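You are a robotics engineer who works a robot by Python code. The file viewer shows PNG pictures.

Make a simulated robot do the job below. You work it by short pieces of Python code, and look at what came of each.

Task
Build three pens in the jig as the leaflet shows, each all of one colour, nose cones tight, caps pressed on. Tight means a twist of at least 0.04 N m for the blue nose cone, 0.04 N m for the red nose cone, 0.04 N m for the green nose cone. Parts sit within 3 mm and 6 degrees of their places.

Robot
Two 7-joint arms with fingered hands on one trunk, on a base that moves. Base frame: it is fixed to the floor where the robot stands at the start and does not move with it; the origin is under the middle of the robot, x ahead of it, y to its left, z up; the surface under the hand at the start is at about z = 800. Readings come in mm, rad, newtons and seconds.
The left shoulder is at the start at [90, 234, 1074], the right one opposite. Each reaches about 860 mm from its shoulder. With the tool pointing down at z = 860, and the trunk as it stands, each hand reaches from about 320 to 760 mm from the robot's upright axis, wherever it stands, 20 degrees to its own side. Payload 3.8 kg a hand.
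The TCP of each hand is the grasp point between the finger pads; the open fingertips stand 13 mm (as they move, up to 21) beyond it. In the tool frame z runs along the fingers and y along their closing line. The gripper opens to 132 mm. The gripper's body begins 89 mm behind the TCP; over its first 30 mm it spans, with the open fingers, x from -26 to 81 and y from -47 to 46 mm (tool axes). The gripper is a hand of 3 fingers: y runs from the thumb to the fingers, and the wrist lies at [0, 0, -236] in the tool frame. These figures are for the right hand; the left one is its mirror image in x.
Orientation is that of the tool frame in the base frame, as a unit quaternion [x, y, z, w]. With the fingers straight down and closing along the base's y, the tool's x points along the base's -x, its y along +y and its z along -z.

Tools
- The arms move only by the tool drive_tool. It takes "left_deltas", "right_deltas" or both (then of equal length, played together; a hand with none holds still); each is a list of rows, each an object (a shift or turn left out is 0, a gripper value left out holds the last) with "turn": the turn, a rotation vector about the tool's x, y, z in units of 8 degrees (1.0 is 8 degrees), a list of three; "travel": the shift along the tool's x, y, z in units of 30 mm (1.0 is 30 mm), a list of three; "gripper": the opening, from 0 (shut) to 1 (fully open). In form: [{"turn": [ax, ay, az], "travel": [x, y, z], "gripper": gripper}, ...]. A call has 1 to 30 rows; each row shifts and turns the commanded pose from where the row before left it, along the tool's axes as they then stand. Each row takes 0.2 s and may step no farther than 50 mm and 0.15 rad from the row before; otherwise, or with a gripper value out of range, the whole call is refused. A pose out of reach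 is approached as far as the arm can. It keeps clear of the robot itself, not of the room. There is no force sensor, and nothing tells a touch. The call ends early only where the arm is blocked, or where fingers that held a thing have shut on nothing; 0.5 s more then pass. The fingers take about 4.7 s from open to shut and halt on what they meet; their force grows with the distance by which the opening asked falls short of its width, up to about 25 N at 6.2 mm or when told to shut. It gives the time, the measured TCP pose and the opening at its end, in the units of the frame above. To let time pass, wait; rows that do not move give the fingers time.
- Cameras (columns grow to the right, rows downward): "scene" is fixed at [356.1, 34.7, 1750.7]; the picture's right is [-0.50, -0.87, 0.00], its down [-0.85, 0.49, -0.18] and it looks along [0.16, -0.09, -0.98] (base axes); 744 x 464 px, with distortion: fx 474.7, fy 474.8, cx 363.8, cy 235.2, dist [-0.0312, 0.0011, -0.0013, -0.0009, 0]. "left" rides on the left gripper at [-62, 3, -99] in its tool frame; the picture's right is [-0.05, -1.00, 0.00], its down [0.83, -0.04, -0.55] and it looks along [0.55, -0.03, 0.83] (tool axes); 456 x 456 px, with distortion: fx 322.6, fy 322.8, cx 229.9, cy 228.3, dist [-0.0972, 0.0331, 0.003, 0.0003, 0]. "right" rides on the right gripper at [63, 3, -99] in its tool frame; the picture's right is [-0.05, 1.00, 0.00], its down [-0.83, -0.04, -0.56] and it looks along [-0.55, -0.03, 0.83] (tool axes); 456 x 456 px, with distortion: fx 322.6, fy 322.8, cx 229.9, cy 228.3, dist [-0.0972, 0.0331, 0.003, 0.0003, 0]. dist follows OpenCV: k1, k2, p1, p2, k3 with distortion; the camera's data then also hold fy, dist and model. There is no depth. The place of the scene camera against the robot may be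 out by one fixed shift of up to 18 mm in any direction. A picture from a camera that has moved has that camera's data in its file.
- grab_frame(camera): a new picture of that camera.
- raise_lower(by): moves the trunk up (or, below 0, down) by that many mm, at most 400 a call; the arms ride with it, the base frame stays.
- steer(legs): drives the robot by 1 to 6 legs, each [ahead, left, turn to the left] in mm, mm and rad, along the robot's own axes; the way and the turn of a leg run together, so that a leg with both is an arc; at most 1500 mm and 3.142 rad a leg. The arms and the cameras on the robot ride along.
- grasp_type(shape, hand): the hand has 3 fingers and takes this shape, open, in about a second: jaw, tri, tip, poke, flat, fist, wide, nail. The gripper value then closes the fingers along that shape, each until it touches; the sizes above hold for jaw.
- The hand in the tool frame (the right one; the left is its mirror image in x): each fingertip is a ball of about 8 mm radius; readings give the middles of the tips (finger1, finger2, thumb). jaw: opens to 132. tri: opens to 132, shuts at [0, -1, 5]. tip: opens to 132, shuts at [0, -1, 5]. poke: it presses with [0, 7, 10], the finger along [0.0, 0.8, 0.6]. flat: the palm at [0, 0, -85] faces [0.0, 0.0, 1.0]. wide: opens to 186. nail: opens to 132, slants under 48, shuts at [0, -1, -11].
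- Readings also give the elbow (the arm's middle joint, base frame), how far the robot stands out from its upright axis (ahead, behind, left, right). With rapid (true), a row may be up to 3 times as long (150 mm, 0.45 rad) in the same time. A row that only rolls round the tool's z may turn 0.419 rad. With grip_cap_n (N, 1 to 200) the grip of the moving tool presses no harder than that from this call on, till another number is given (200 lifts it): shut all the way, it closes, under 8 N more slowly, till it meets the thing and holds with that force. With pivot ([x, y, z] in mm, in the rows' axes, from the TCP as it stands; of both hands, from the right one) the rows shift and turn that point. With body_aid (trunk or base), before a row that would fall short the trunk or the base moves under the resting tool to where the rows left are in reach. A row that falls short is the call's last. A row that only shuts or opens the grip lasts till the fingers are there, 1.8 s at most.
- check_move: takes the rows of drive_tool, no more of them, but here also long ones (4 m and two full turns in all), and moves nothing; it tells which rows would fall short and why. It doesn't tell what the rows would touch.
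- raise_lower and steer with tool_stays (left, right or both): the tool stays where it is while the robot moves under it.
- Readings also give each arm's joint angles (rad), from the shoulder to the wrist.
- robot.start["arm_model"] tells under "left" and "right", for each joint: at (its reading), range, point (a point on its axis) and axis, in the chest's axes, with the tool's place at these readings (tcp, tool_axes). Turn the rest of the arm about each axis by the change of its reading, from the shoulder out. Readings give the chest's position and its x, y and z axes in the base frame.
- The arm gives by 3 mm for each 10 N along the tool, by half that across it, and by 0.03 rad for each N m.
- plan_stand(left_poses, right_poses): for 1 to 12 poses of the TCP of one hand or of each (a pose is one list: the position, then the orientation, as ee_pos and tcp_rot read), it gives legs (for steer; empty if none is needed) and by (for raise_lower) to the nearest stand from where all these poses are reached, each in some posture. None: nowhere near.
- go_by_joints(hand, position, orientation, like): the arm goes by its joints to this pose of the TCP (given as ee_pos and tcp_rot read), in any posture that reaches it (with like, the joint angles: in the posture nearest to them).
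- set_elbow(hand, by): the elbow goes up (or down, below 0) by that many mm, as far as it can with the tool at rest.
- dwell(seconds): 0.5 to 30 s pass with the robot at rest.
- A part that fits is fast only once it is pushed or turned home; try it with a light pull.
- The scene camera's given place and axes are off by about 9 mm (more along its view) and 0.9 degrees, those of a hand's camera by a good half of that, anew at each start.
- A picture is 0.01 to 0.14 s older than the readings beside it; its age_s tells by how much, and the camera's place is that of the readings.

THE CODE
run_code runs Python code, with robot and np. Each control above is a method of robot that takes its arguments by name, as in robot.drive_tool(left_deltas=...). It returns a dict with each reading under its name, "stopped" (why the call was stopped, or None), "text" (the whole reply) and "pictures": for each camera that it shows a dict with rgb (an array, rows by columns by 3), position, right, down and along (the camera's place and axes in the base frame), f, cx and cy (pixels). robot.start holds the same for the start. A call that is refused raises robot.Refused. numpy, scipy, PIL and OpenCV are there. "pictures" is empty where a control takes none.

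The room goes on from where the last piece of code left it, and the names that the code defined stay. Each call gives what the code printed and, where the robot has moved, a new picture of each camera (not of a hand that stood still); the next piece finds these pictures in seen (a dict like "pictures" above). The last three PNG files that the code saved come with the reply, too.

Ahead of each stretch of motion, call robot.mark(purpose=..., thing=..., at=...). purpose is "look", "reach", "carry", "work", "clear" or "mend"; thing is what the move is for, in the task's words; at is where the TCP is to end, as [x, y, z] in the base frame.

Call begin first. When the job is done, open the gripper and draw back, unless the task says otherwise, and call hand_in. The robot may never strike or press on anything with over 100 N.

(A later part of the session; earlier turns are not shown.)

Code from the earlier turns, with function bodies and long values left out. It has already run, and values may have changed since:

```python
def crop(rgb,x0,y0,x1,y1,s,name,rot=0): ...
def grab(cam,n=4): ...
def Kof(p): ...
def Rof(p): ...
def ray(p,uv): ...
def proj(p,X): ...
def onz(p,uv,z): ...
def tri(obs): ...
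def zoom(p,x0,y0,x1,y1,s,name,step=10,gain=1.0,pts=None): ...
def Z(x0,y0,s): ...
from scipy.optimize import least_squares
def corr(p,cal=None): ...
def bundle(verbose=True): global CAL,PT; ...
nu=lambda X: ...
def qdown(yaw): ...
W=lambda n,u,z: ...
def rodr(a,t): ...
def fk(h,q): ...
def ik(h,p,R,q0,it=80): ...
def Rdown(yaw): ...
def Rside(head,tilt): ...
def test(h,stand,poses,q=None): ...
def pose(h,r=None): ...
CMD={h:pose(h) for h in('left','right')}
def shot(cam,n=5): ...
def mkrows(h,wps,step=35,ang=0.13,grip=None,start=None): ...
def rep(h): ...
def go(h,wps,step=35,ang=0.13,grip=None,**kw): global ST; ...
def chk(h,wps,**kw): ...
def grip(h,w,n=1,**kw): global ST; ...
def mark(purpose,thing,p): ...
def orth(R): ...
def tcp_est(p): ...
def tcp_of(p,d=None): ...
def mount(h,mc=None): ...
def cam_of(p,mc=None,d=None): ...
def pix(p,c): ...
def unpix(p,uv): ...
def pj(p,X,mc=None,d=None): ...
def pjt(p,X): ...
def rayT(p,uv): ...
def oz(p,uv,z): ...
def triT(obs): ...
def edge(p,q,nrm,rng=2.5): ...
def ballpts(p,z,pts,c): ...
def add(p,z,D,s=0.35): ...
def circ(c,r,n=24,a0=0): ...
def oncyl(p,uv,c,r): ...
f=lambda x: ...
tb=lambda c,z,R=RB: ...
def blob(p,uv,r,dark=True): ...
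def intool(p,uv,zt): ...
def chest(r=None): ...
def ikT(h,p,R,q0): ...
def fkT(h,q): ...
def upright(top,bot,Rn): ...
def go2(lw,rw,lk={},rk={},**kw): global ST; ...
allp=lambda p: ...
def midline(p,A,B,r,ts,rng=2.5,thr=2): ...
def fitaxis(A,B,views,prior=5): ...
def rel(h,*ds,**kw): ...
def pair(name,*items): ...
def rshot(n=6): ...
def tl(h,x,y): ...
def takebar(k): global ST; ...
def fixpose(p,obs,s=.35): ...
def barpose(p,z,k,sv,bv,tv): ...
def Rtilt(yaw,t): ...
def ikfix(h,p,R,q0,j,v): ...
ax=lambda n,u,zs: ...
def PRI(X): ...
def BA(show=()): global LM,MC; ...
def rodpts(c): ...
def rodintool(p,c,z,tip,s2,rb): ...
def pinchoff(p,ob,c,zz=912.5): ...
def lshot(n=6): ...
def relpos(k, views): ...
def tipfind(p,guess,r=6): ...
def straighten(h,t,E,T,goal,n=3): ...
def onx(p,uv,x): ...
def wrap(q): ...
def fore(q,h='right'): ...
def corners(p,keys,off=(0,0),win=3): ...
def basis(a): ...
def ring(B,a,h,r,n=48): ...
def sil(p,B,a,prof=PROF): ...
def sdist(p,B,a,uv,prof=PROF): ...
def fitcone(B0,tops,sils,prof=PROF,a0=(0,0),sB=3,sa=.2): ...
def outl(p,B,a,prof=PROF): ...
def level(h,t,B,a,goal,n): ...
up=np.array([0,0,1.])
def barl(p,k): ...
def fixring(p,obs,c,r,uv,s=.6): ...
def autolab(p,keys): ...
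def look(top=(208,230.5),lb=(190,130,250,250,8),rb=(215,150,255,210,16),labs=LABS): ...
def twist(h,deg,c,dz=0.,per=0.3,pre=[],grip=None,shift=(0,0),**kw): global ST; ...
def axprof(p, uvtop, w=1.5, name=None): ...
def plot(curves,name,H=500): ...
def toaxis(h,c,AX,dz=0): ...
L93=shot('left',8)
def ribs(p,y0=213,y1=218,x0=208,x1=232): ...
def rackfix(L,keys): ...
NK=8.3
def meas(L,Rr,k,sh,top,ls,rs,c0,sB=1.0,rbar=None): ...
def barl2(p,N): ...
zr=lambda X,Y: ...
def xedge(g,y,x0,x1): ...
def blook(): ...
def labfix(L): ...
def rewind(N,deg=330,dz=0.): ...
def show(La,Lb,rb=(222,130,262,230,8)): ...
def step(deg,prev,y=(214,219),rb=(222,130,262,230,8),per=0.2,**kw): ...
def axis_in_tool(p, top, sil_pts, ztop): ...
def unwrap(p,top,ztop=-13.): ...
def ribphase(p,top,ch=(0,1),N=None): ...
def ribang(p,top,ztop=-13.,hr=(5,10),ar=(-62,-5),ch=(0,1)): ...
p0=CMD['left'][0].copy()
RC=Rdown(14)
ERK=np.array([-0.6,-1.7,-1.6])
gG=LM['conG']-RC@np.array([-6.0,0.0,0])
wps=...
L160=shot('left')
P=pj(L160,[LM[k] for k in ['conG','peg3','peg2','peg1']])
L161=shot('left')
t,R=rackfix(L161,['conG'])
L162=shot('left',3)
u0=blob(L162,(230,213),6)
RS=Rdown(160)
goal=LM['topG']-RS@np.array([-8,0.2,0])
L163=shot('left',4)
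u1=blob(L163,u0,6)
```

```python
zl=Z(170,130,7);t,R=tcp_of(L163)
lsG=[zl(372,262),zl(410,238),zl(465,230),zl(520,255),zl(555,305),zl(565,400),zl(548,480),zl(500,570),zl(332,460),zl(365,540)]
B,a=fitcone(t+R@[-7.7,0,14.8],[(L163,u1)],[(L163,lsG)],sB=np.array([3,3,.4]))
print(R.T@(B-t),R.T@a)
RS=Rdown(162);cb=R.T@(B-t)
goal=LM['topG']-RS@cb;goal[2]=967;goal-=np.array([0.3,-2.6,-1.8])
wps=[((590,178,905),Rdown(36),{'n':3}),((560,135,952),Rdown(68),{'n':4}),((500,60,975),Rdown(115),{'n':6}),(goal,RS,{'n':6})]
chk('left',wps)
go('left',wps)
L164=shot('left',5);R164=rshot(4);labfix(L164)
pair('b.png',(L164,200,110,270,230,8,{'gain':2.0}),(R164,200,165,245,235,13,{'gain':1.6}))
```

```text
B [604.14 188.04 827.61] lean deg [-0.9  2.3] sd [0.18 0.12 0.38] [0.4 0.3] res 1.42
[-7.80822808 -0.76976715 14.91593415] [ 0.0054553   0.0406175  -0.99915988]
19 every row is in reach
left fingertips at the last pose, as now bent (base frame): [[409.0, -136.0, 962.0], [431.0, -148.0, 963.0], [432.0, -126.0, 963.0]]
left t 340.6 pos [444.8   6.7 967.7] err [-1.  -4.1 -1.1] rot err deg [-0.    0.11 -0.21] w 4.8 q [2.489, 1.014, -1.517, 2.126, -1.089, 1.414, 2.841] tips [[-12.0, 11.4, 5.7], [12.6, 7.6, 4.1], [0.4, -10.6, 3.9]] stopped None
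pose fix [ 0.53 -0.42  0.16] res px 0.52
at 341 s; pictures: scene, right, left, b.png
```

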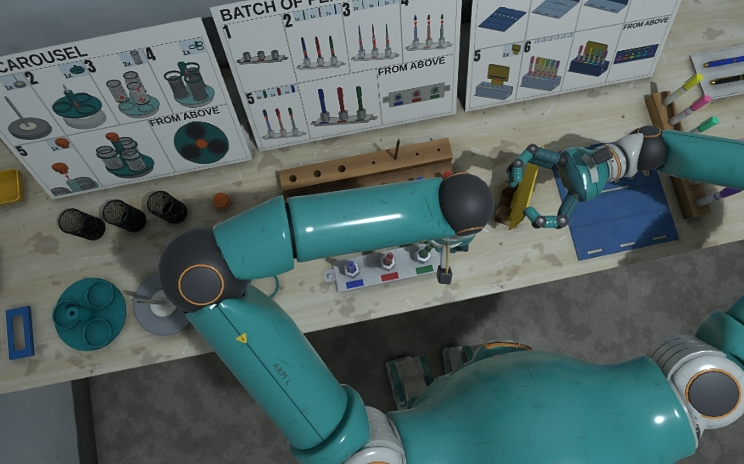

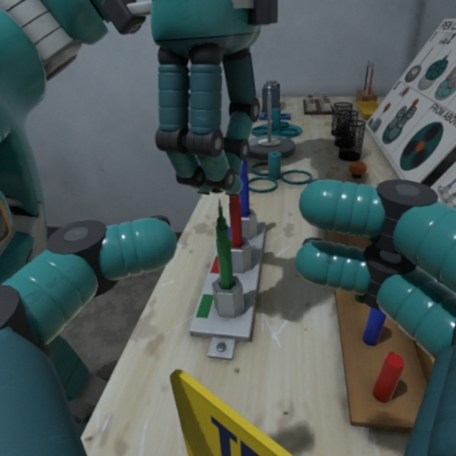

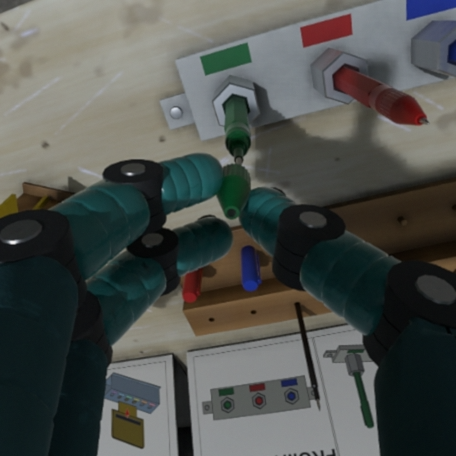

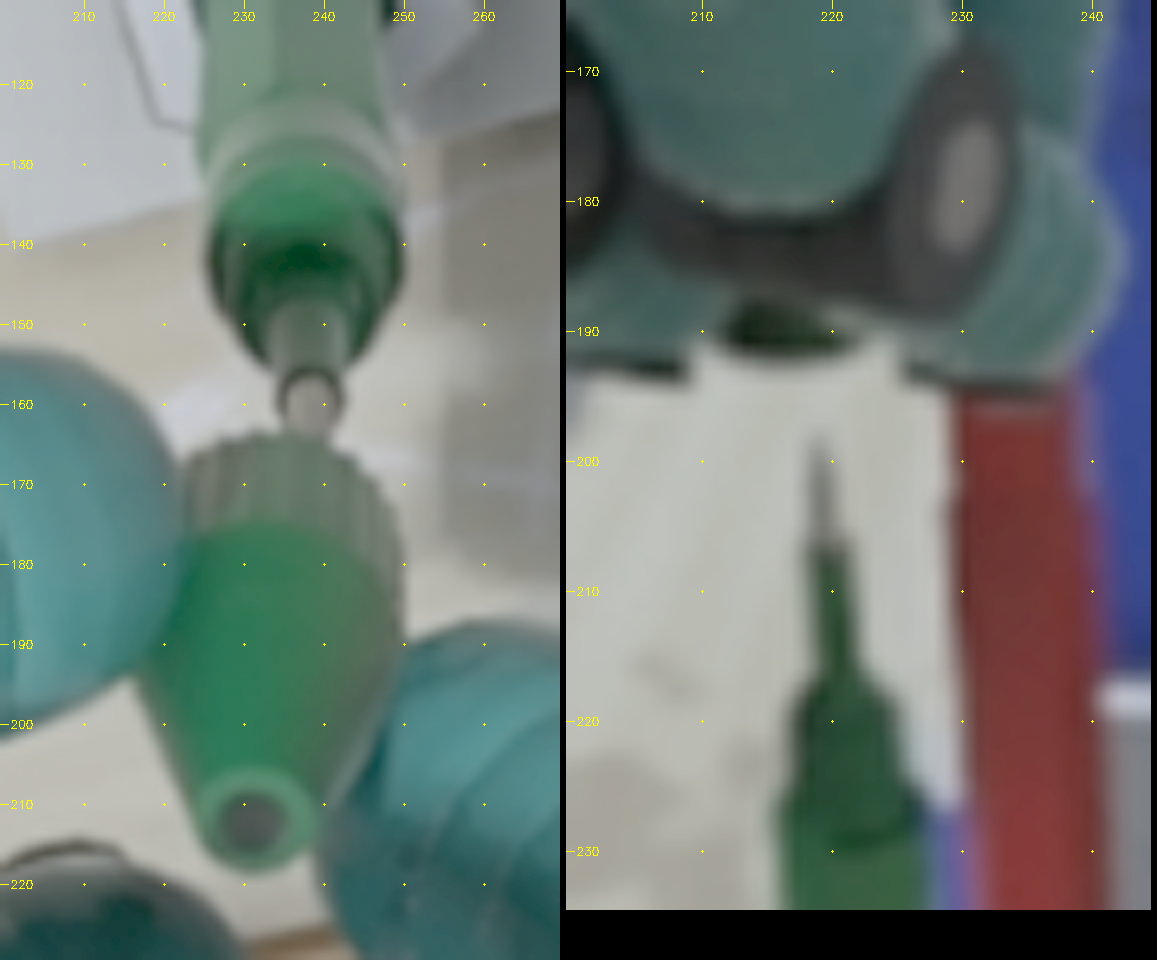

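```python
zl=Z(200,110,8);zr=lambda X,Y:Z(200,165,13)(X-566,Y)
lsG=[zl(190,462),zl(235,438),zl(285,432),zl(340,450),zl(385,492),zl(402,560),zl(404,640),zl(380,725),zl(330,820),zl(138,690),zl(185,805)]
LABS=['lr1','lr2','lr3','lr4','lg1','lg2','lg3','lg4']
t,R,B,a,N=meas(L164,R164,'topG',[zl(206,255),zl(215,205),zl(250,168),zl(305,158),zl(355,172),zl(393,210),zl(405,255),zl(393,300),zl(218,300)],(231.2,212.3),lsG,[zr(714,335),zr(745,352),zr(785,358),zr(830,353),zr(860,338)],cb,rbar=[zr(777,810),zr(781,880),zr(929,830),zr(932,890)])
pair('b.png',(L164,200,110,270,230,8,{'gain':2.0,'pts':np.vstack([outl(L164,B,a),barl2(L164,N)])}),(R164,200,165,245,235,13,{'gain':1.6,'pts':np.vstack([outl(R164,B,a),barl2(R164,N)])}))
```

```text
pose fix [ 0.53 -0.42  0.07] res px 0.51
tcp [445.59   6.46 967.24] neck [438.64  11.43 923.06] res 2.2
B [438.69   9.55 952.55] lean deg [-1.3 -2. ] sd [0.13 0.1  0.2 ] [0.4 0.3] res 1.0
tool [-7.46 -0.78 14.72] [-0.014  0.041 -0.999] offset [ 0.05 -1.88 29.49]
at 341 s; pictures: b.png
```

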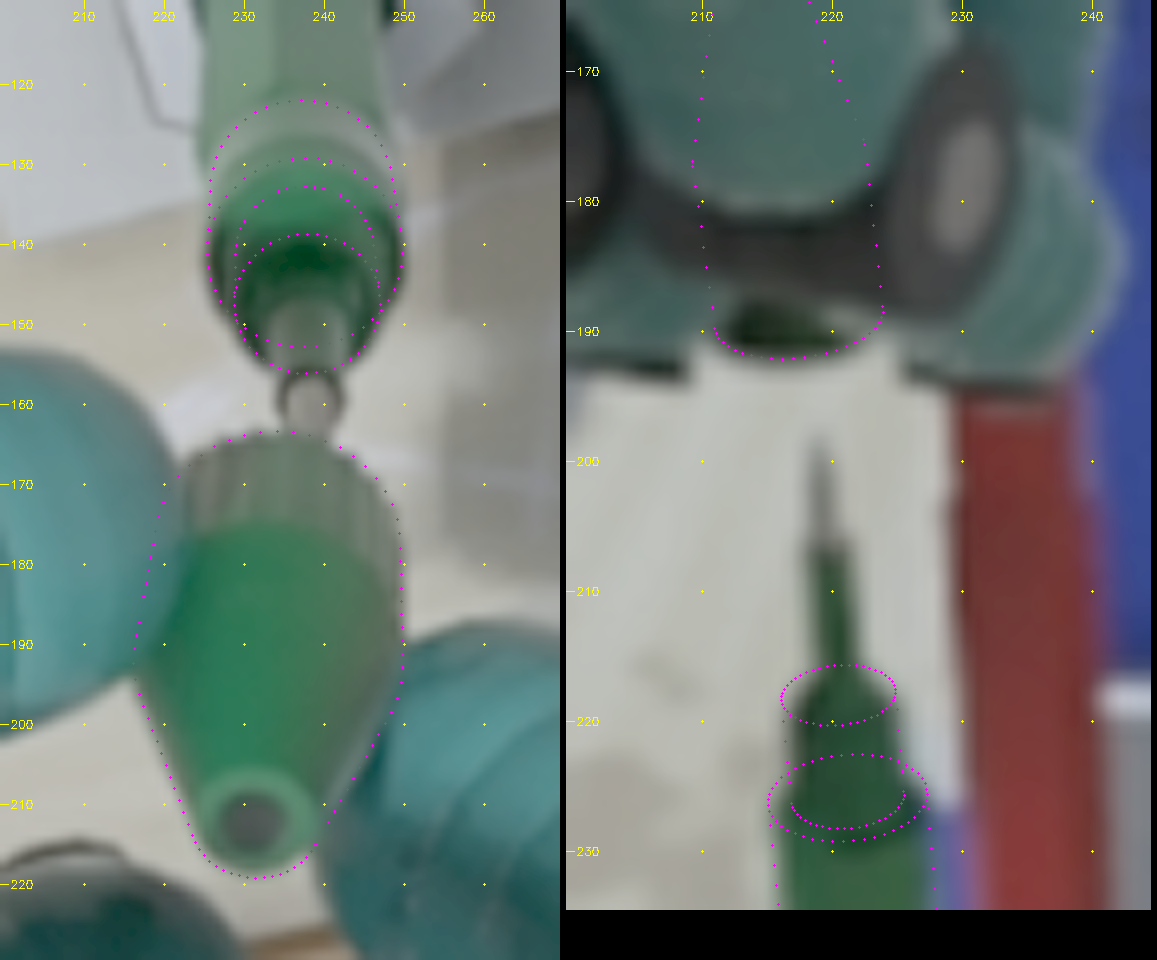

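```python
NG=np.array([438.85,11.4,923.0])
w=level('left',t,B,a,np.r_[NG[:2]+[0,-0.5],946],1)
go('left',[w,(w[0]+[0,0,-16],None,{'n':1}),(w[0]+[0,0,-20.5],None,{'n':2})])
def glook():
    L=shot('left',4);Rr=rshot(4);t,R=labfix(L);print('tcp',t.round(2),'cone bottom',(t+R@CB).round(2),'offset',(t+R@CB-NG).round(2),'top',blob(L,(231.2,212.3),5).round(1))
    pair('b.png',(L,200,120,270,230,8,{'gain':2.0}),(Rr,200,190,245,255,13,{'gain':1.6}));return L,Rr
CB=R.T@(B-t)
L165,R165=glook()
```

```text
left t 341.8 pos [446.1  11.7 941.2] err [-0.3 -1.  -0.5] rot err deg [ 0.19  0.17 -0.07] w 4.8 q [2.426, 1.035, -1.536, 2.162, -1.14, 1.351, 2.838] tips [[-12.0, 11.4, 5.7], [12.6, 7.6, 4.1], [0.4, -10.6, 3.9]] stopped None
pose fix [ 0.77 -1.41  0.62] res px 0.57
tcp [446.23   9.93 940.9 ] cone bottom [439.01  12.51 926.26] offset [0.16 1.11 3.26] top [231.2 212.7]
at 342 s; pictures: scene, right, left, b.png
```

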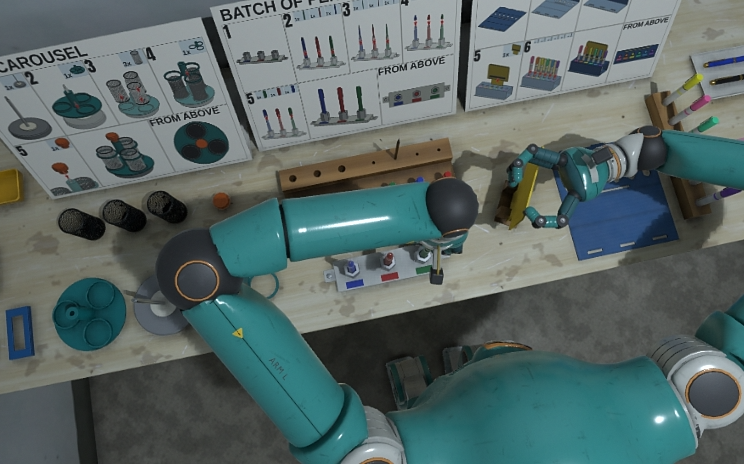

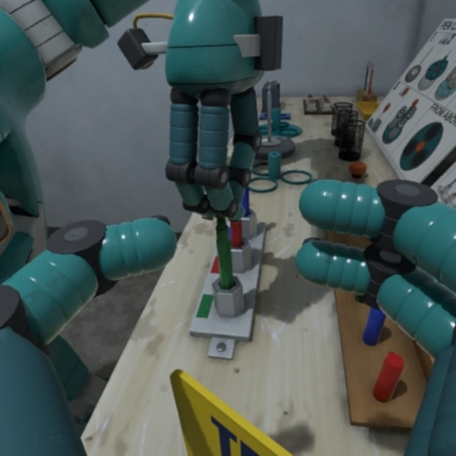

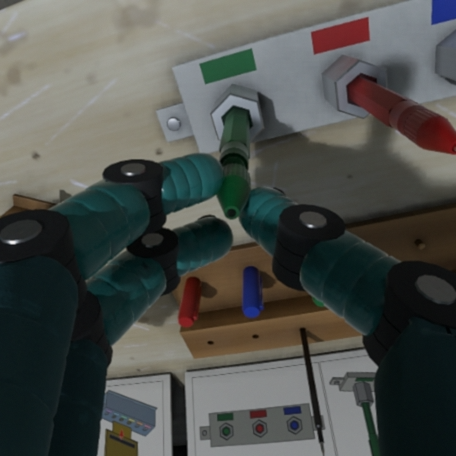

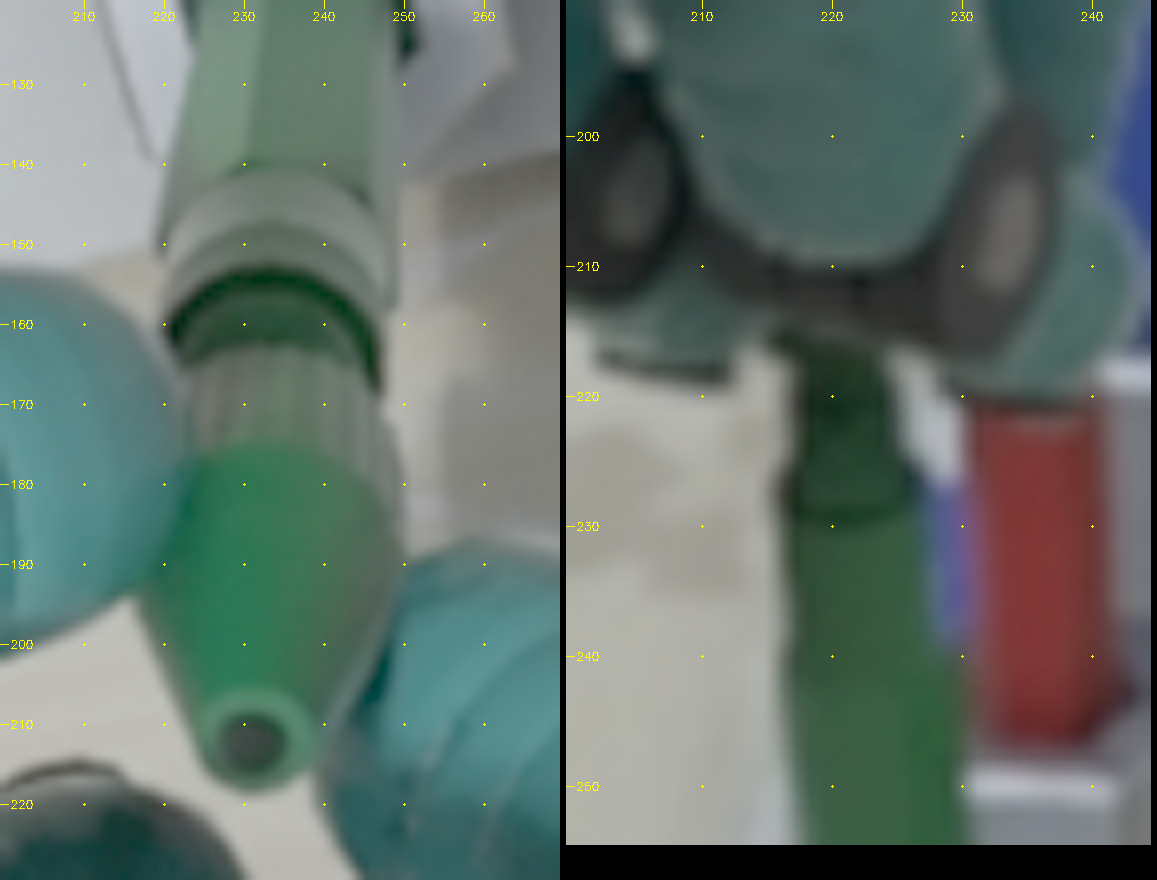

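```python
zl=Z(200,120,8)
def ringoff(L,sh,Nz):
    t,R=tcp_of(L);q=least_squares(lambda x:sdist(L,np.r_[x,Nz[2]],up,sh,[(-NK,5.5)]),Nz[:2]);print('neck',q.x.round(2),'offset',((t+R@CB)[:2]-q.x).round(2))
ringoff(L165,[zl(166,335),zl(190,293),zl(230,270),zl(275,264),zl(325,280),zl(365,322),zl(383,385)],NG)
rel('left',(-0.1,-0.8,-2.4,2))
L166,R166=glook()
```

```text
neck [439.23  11.66] offset [-0.23  0.84]
left t 342.4 pos [446.3  10.4 939. ] err [ 0.1 -1.5 -0.3] rot err deg [ 0.19  0.17 -0.21] w 4.8 q [2.423, 1.03, -1.538, 2.164, -1.147, 1.347, 2.841] tips [[-12.0, 11.4, 5.7], [12.6, 7.6, 4.1], [0.4, -10.6, 3.9]] stopped None
pose fix [-0.1  -0.64  0.52] res px 0.47
tcp [445.81   9.09 938.77] cone bottom [438.6   11.69 924.13] offset [-0.25  0.29  1.13] top [230.9 212.7]
at 342 s; pictures: scene, b.png
```

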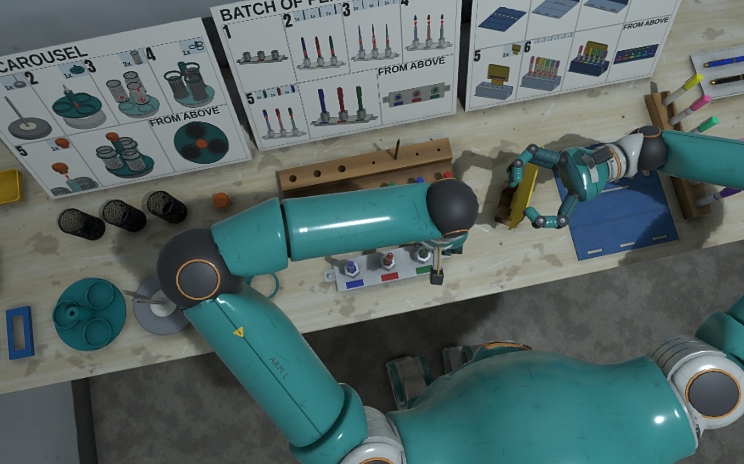

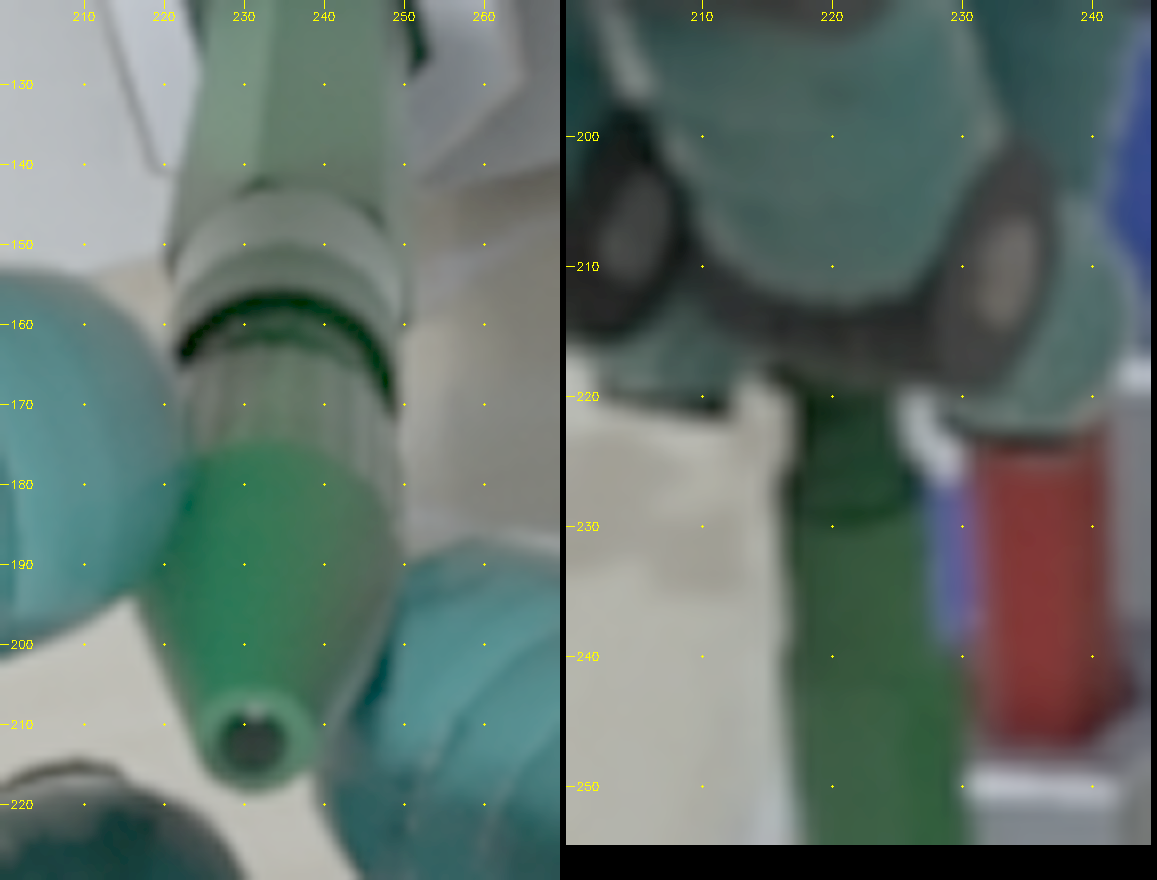

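```python
rel('left',(0.5,0,-0.4,1))
L167,R167=glook()
```

```text
left t 342.9 pos [447.2   8.7 938.6] err [ 0.4 -3.1 -0.3] rot err deg [ 0.19  0.06 -0.07] w 4.8 q [2.423, 1.03, -1.538, 2.161, -1.147, 1.347, 2.84] tips [[-12.0, 11.4, 5.7], [12.6, 7.6, 4.1], [0.4, -10.6, 3.9]] stopped None
pose fix [-0.16 -0.89 -0.39] res px 0.52
tcp [446.31   8.63 938.53] cone bottom [439.1   11.22 923.89] offset [ 0.25 -0.18  0.89] top [231.  212.6]
at 343 s; pictures: scene, b.png
```

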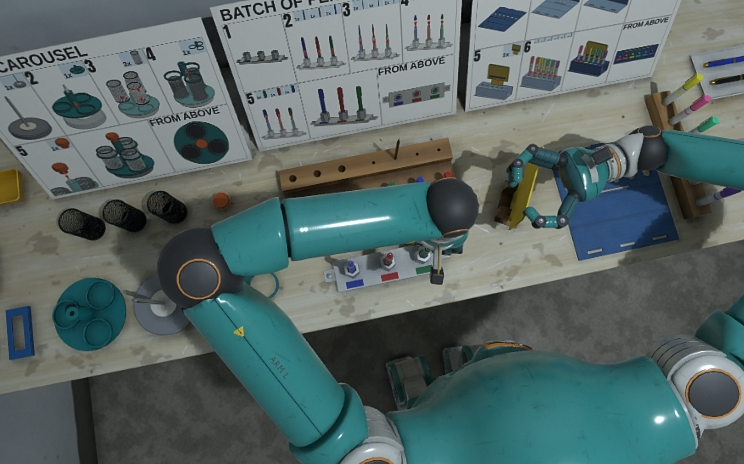

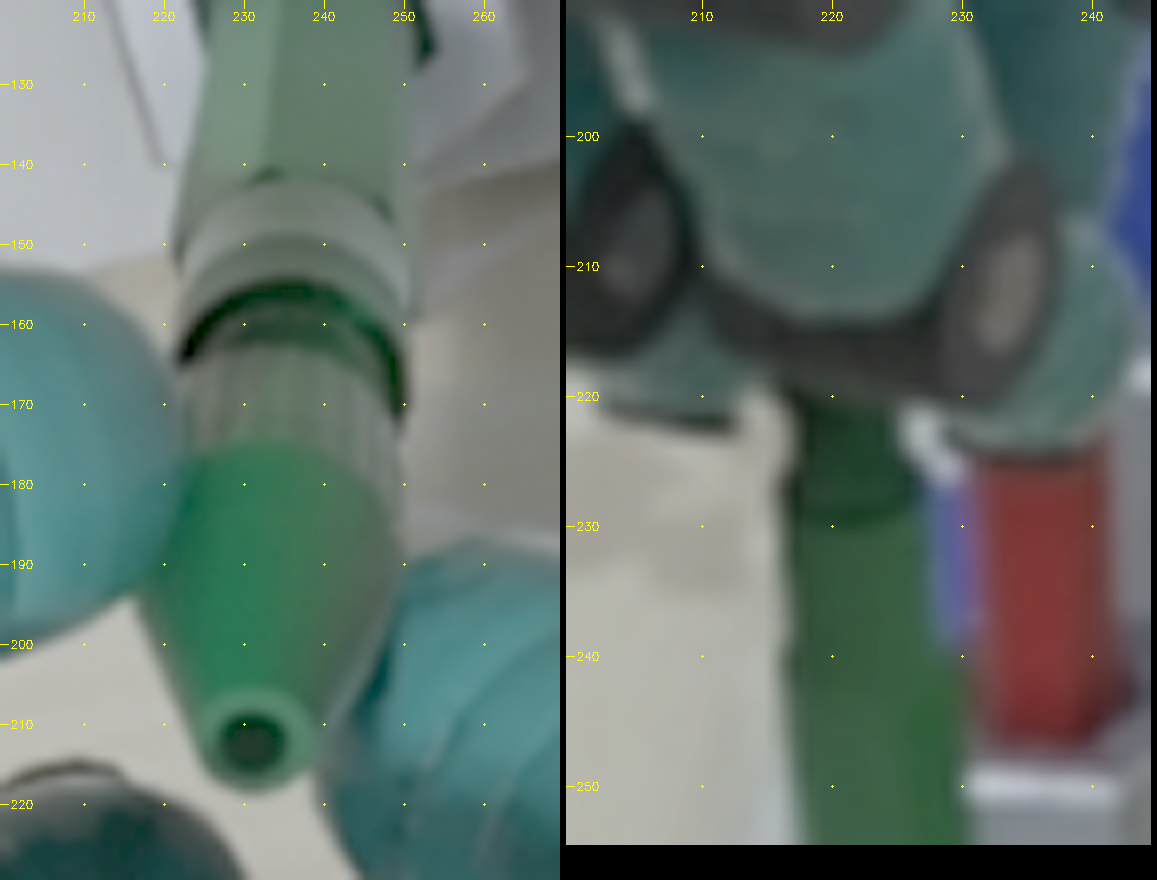

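```python
rel('left',(0,0.15,-3.0,3))
L168,R168=glook()
```

```text
left t 343.8 pos [446.3  10.  935.7] err [-0.4 -1.9 -0.2] rot err deg [ 0.3   0.06 -0.21] w 5.0 q [2.417, 1.03, -1.541, 2.164, -1.154, 1.344, 2.841] tips [[-12.0, 11.4, 5.7], [12.6, 7.6, 4.1], [0.4, -10.6, 3.9]] stopped None
pose fix [ 1.09 -1.2   0.37] res px 0.47
tcp [447.06   9.07 935.68] cone bottom [439.86  11.67 921.03] offset [ 1.01  0.27 -1.97] top [228.5 217.7]
at 344 s; pictures: scene, right, b.png
```

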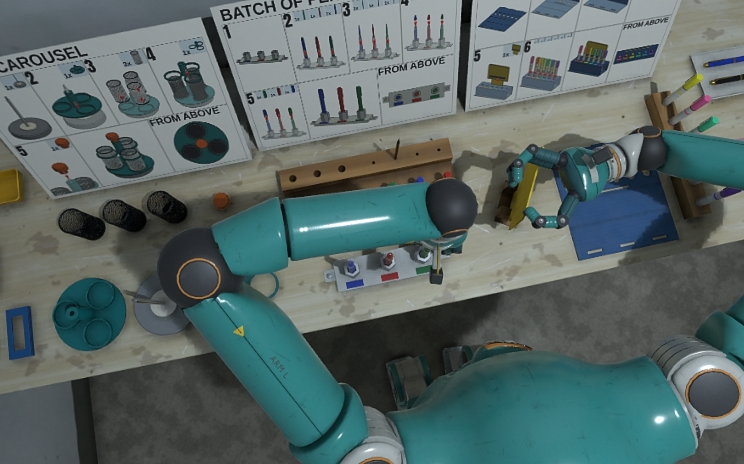

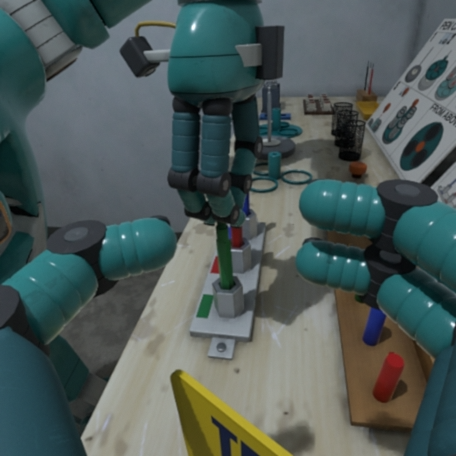

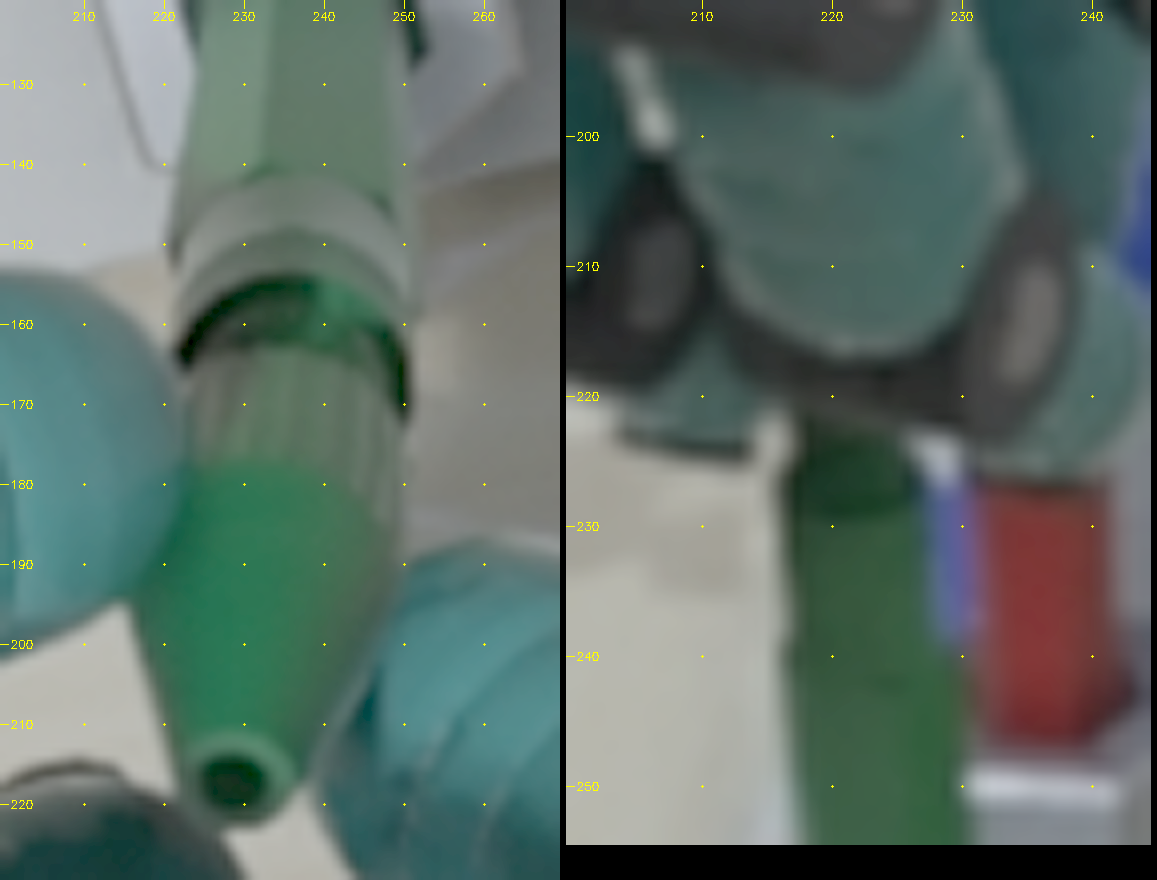

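```python
rel('left',(-2.2,0,0.2,2))
L169,R169=glook()
```

```text
left t 344.5 pos [446.8  10.5 935.1] err [ 2.2 -1.4 -1. ] rot err deg [ 0.19  0.17 -0.21] w 5.0 q [2.417, 1.031, -1.539, 2.168, -1.152, 1.344, 2.843] tips [[-12.0, 11.4, 5.7], [12.6, 7.6, 4.1], [0.4, -10.6, 3.9]] stopped None
pose fix [ 0.41 -1.44 -0.12] res px 0.57
tcp [445.97   9.23 935.76] cone bottom [438.75  11.81 921.13] offset [-0.1   0.41 -1.87] top [227.7 217.8]
at 345 s; pictures: scene, right, b.png
```

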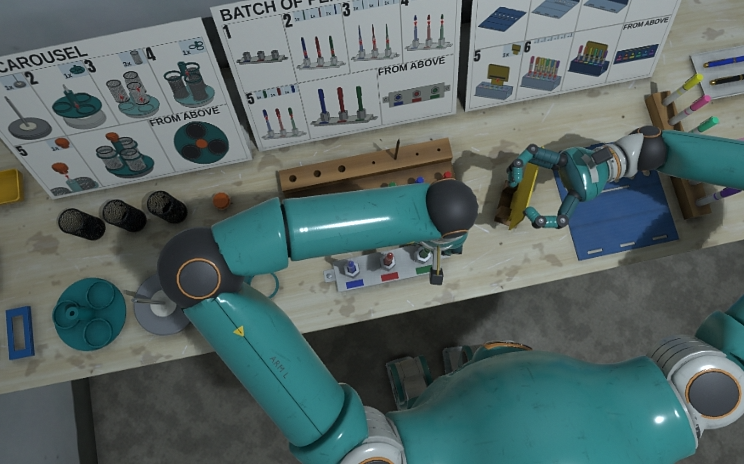

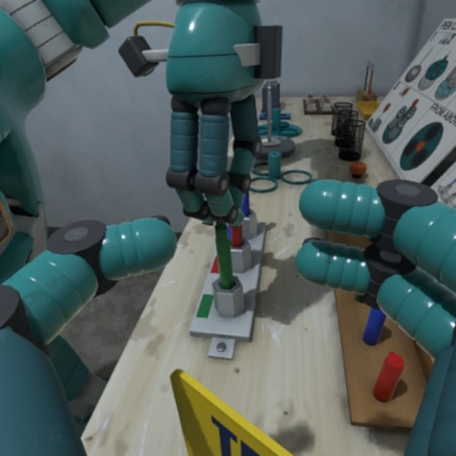

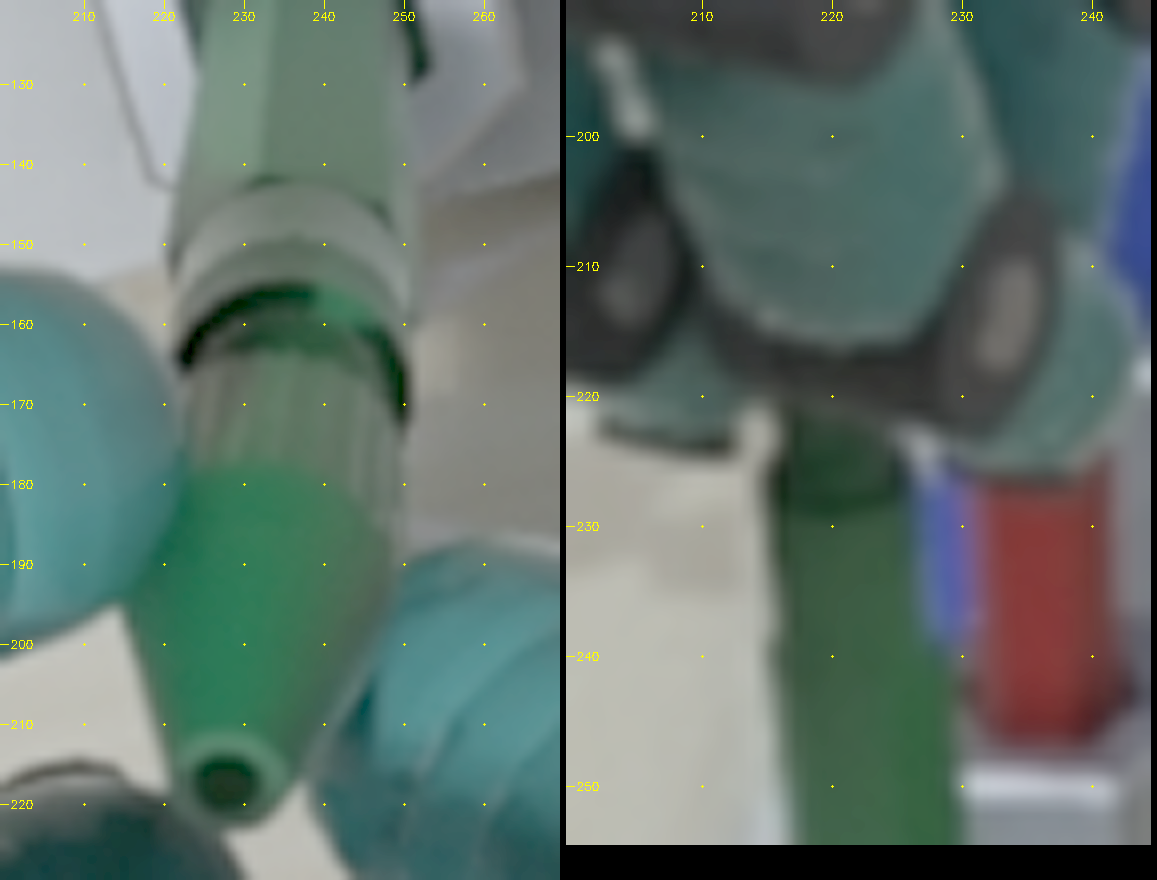

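```python
rel('left',(-1.2,0,0.6,2))
L170,R170=glook()
```

```text
left t 345.1 pos [443.7  10.8 935.6] err [ 0.4 -1.2 -1.1] rot err deg [ 0.19  0.17 -0.21] w 5.0 q [2.419, 1.033, -1.538, 2.173, -1.152, 1.344, 2.848] tips [[-12.0, 11.4, 5.7], [12.6, 7.6, 4.1], [0.4, -10.6, 3.9]] stopped None
pose fix [ 0.26 -1.27  0.5 ] res px 0.68
tcp [444.12   9.86 936.08] cone bottom [436.9   12.45 921.45] offset [-1.95  1.05 -1.55] top [231.1 211.9]
at 345 s; pictures: scene, b.png
```

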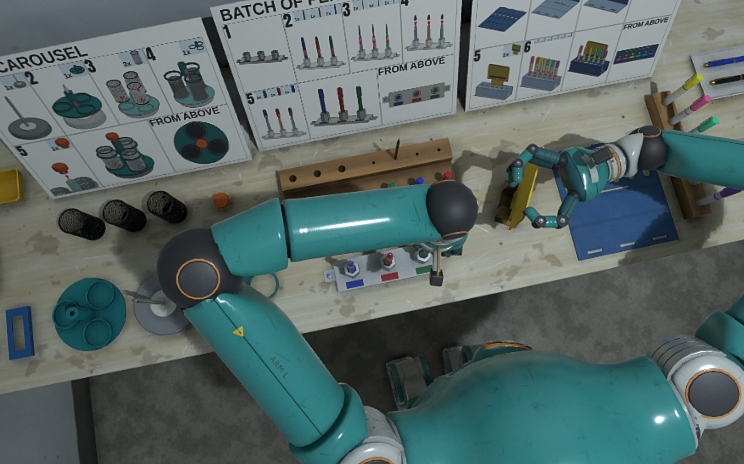

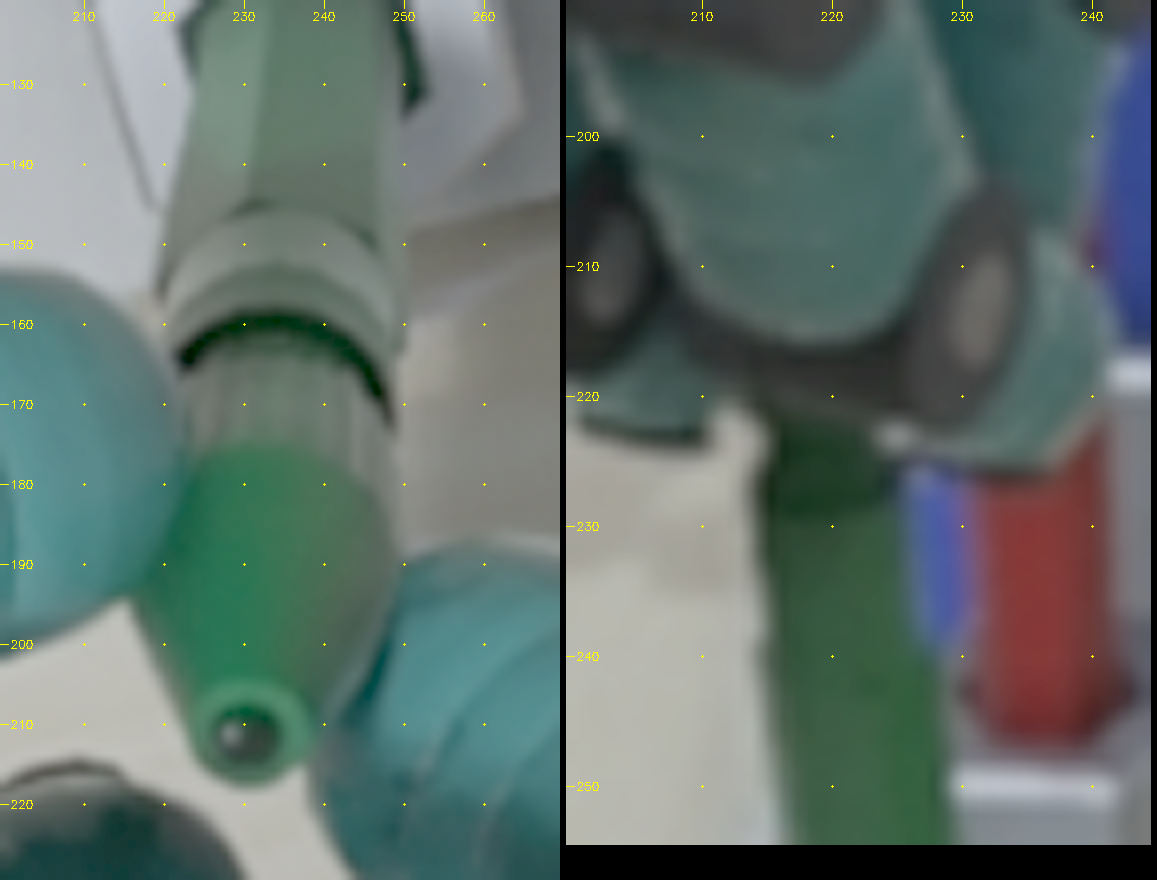

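```python
rel('left',(2.0,-0.4,-3.6,2))
grip('left',17,1)
RS=Rdown(161);PD=(6.1,1.0);AX=(439.2,13.9)
g=np.r_[AX,928.5]-RS@np.r_[PD,0]
mark('work','green nose cone',g)
go('left',[(g,RS,{'n':3})])
L171=shot('left',6);t,R=labfix(L171);print(t,R.T@(NG-t))
pair('b.png',(L93,205,185,255,275,9,{'gain':2.0}),(L171,205,185,255,275,9,{'gain':2.0}))
```

```text
left t 345.8 pos [444.7  10.3 931.8] err [-0.6 -1.2 -1.3] rot err deg [ 0.19  0.17 -0.21] w 5.0 q [2.412, 1.026, -1.543, 2.169, -1.161, 1.339, 2.848] tips [[-12.0, 11.4, 5.7], [12.6, 7.6, 4.1], [0.4, -10.6, 3.9]] stopped None
left t 346.9 pos [444.6  10.3 931.5] err [-0.7 -1.3 -1.6] rot err deg [ 0.19  0.17 -0.21] w 17.0 q [2.412, 1.026, -1.543, 2.169, -1.162, 1.339, 2.848] tips [[-11.1, 17.2, 5.4], [11.5, 15.1, 5.0], [0.2, -17.8, 3.1]] stopped None
left t 347.8 pos [434.1  15.4 928.1] err [ 0.4 -1.4 -0.4] rot err deg [-0.23  0.   -0.3 ] w 17.3 q [2.443, 1.021, -1.571, 2.227, -1.182, 1.325, 2.887] tips [[-11.1, 17.2, 5.4], [12.5, 16.1, 5.7], [0.2, -17.8, 3.1]] stopped None
pose fix [ 0.31 -1.22 -0.13] res px 0.63
[434.24438217  13.88737592 927.87719422] [5.16336456 0.8175444  4.88436952]
at 348 s; pictures: scene, right, left, b.png
```

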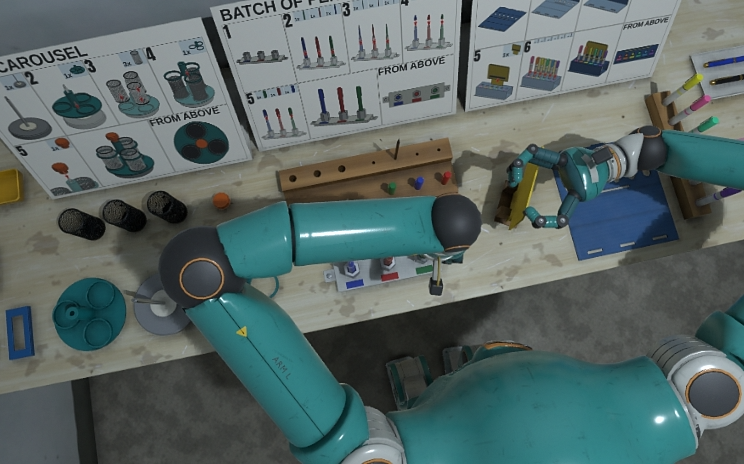

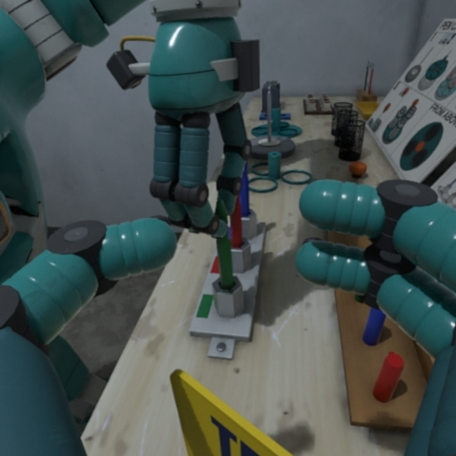

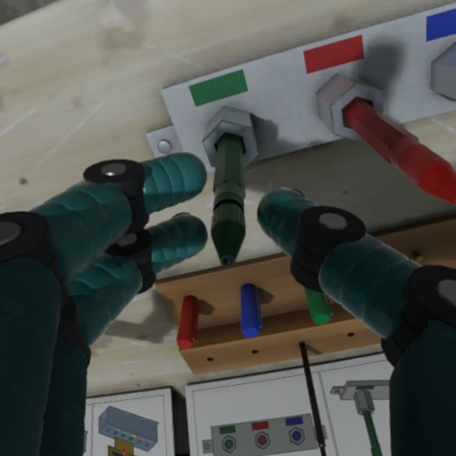

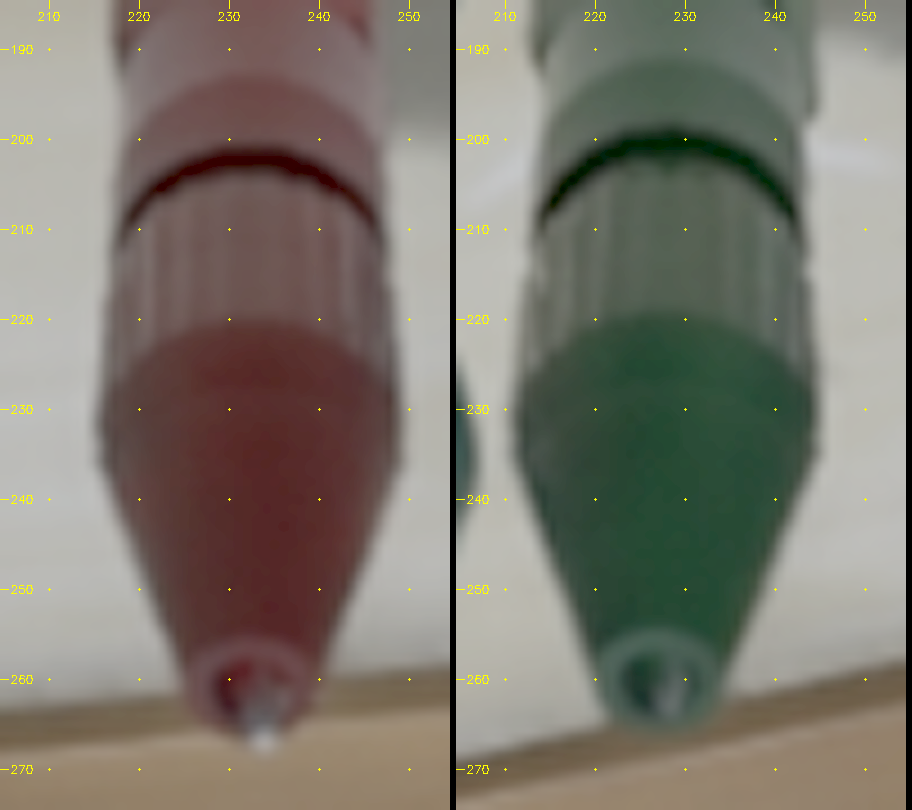

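```python
grip('left',0,1,grip_cap_n=9)
L172=shot('left',6)
PD=(5.9,1.4)
twist('left',332,PD,pre=[toaxis('left',PD,AX,-1.0)],per=0.31)
def show2(La,Lb,rb=(200,180,245,300,6.5),y=(212,218)):
    Rr=rshot(3)
    pair('b.png',(La,200,195,250,275,10,{'gain':2.0}),(Lb,200,195,250,275,10,{'gain':2.0}),(Rr,*rb,{'gain':1.6}))
    plot([ribs(p,*y,213,230) for p in (La,Lb)],'a.png',300)
L173=shot('left',6);show2(L172,L173)
```

```text
left t 349.3 pos [434.4  15.2 927.9] err [ 0.7 -1.6 -0.6] rot err deg [-0.23  0.   -0.15] w 2.1 q [2.442, 1.021, -1.571, 2.225, -1.182, 1.325, 2.887] tips [[-11.3, 1.8, 2.4], [11.7, 11.4, 5.4], [-0.2, -8.5, 3.0]] stopped None
left t 353.8 pos [433.2  11.5 927.4] err [ 0.1 -2.8 -0.1] rot err deg [-0.11 -0.03 -0.1 ] w 1.7 q [1.977, 0.895, -1.018, 2.217, -1.342, 1.747, -2.766] tips [[-11.3, 1.8, 2.4], [12.5, 10.3, 6.0], [0.1, -9.9, 4.1]] stopped None
yaw -171.0 axis cmd [439.2  13.9 927.5]
at 354 s; pictures: scene, right, left, b.png, a.png
```

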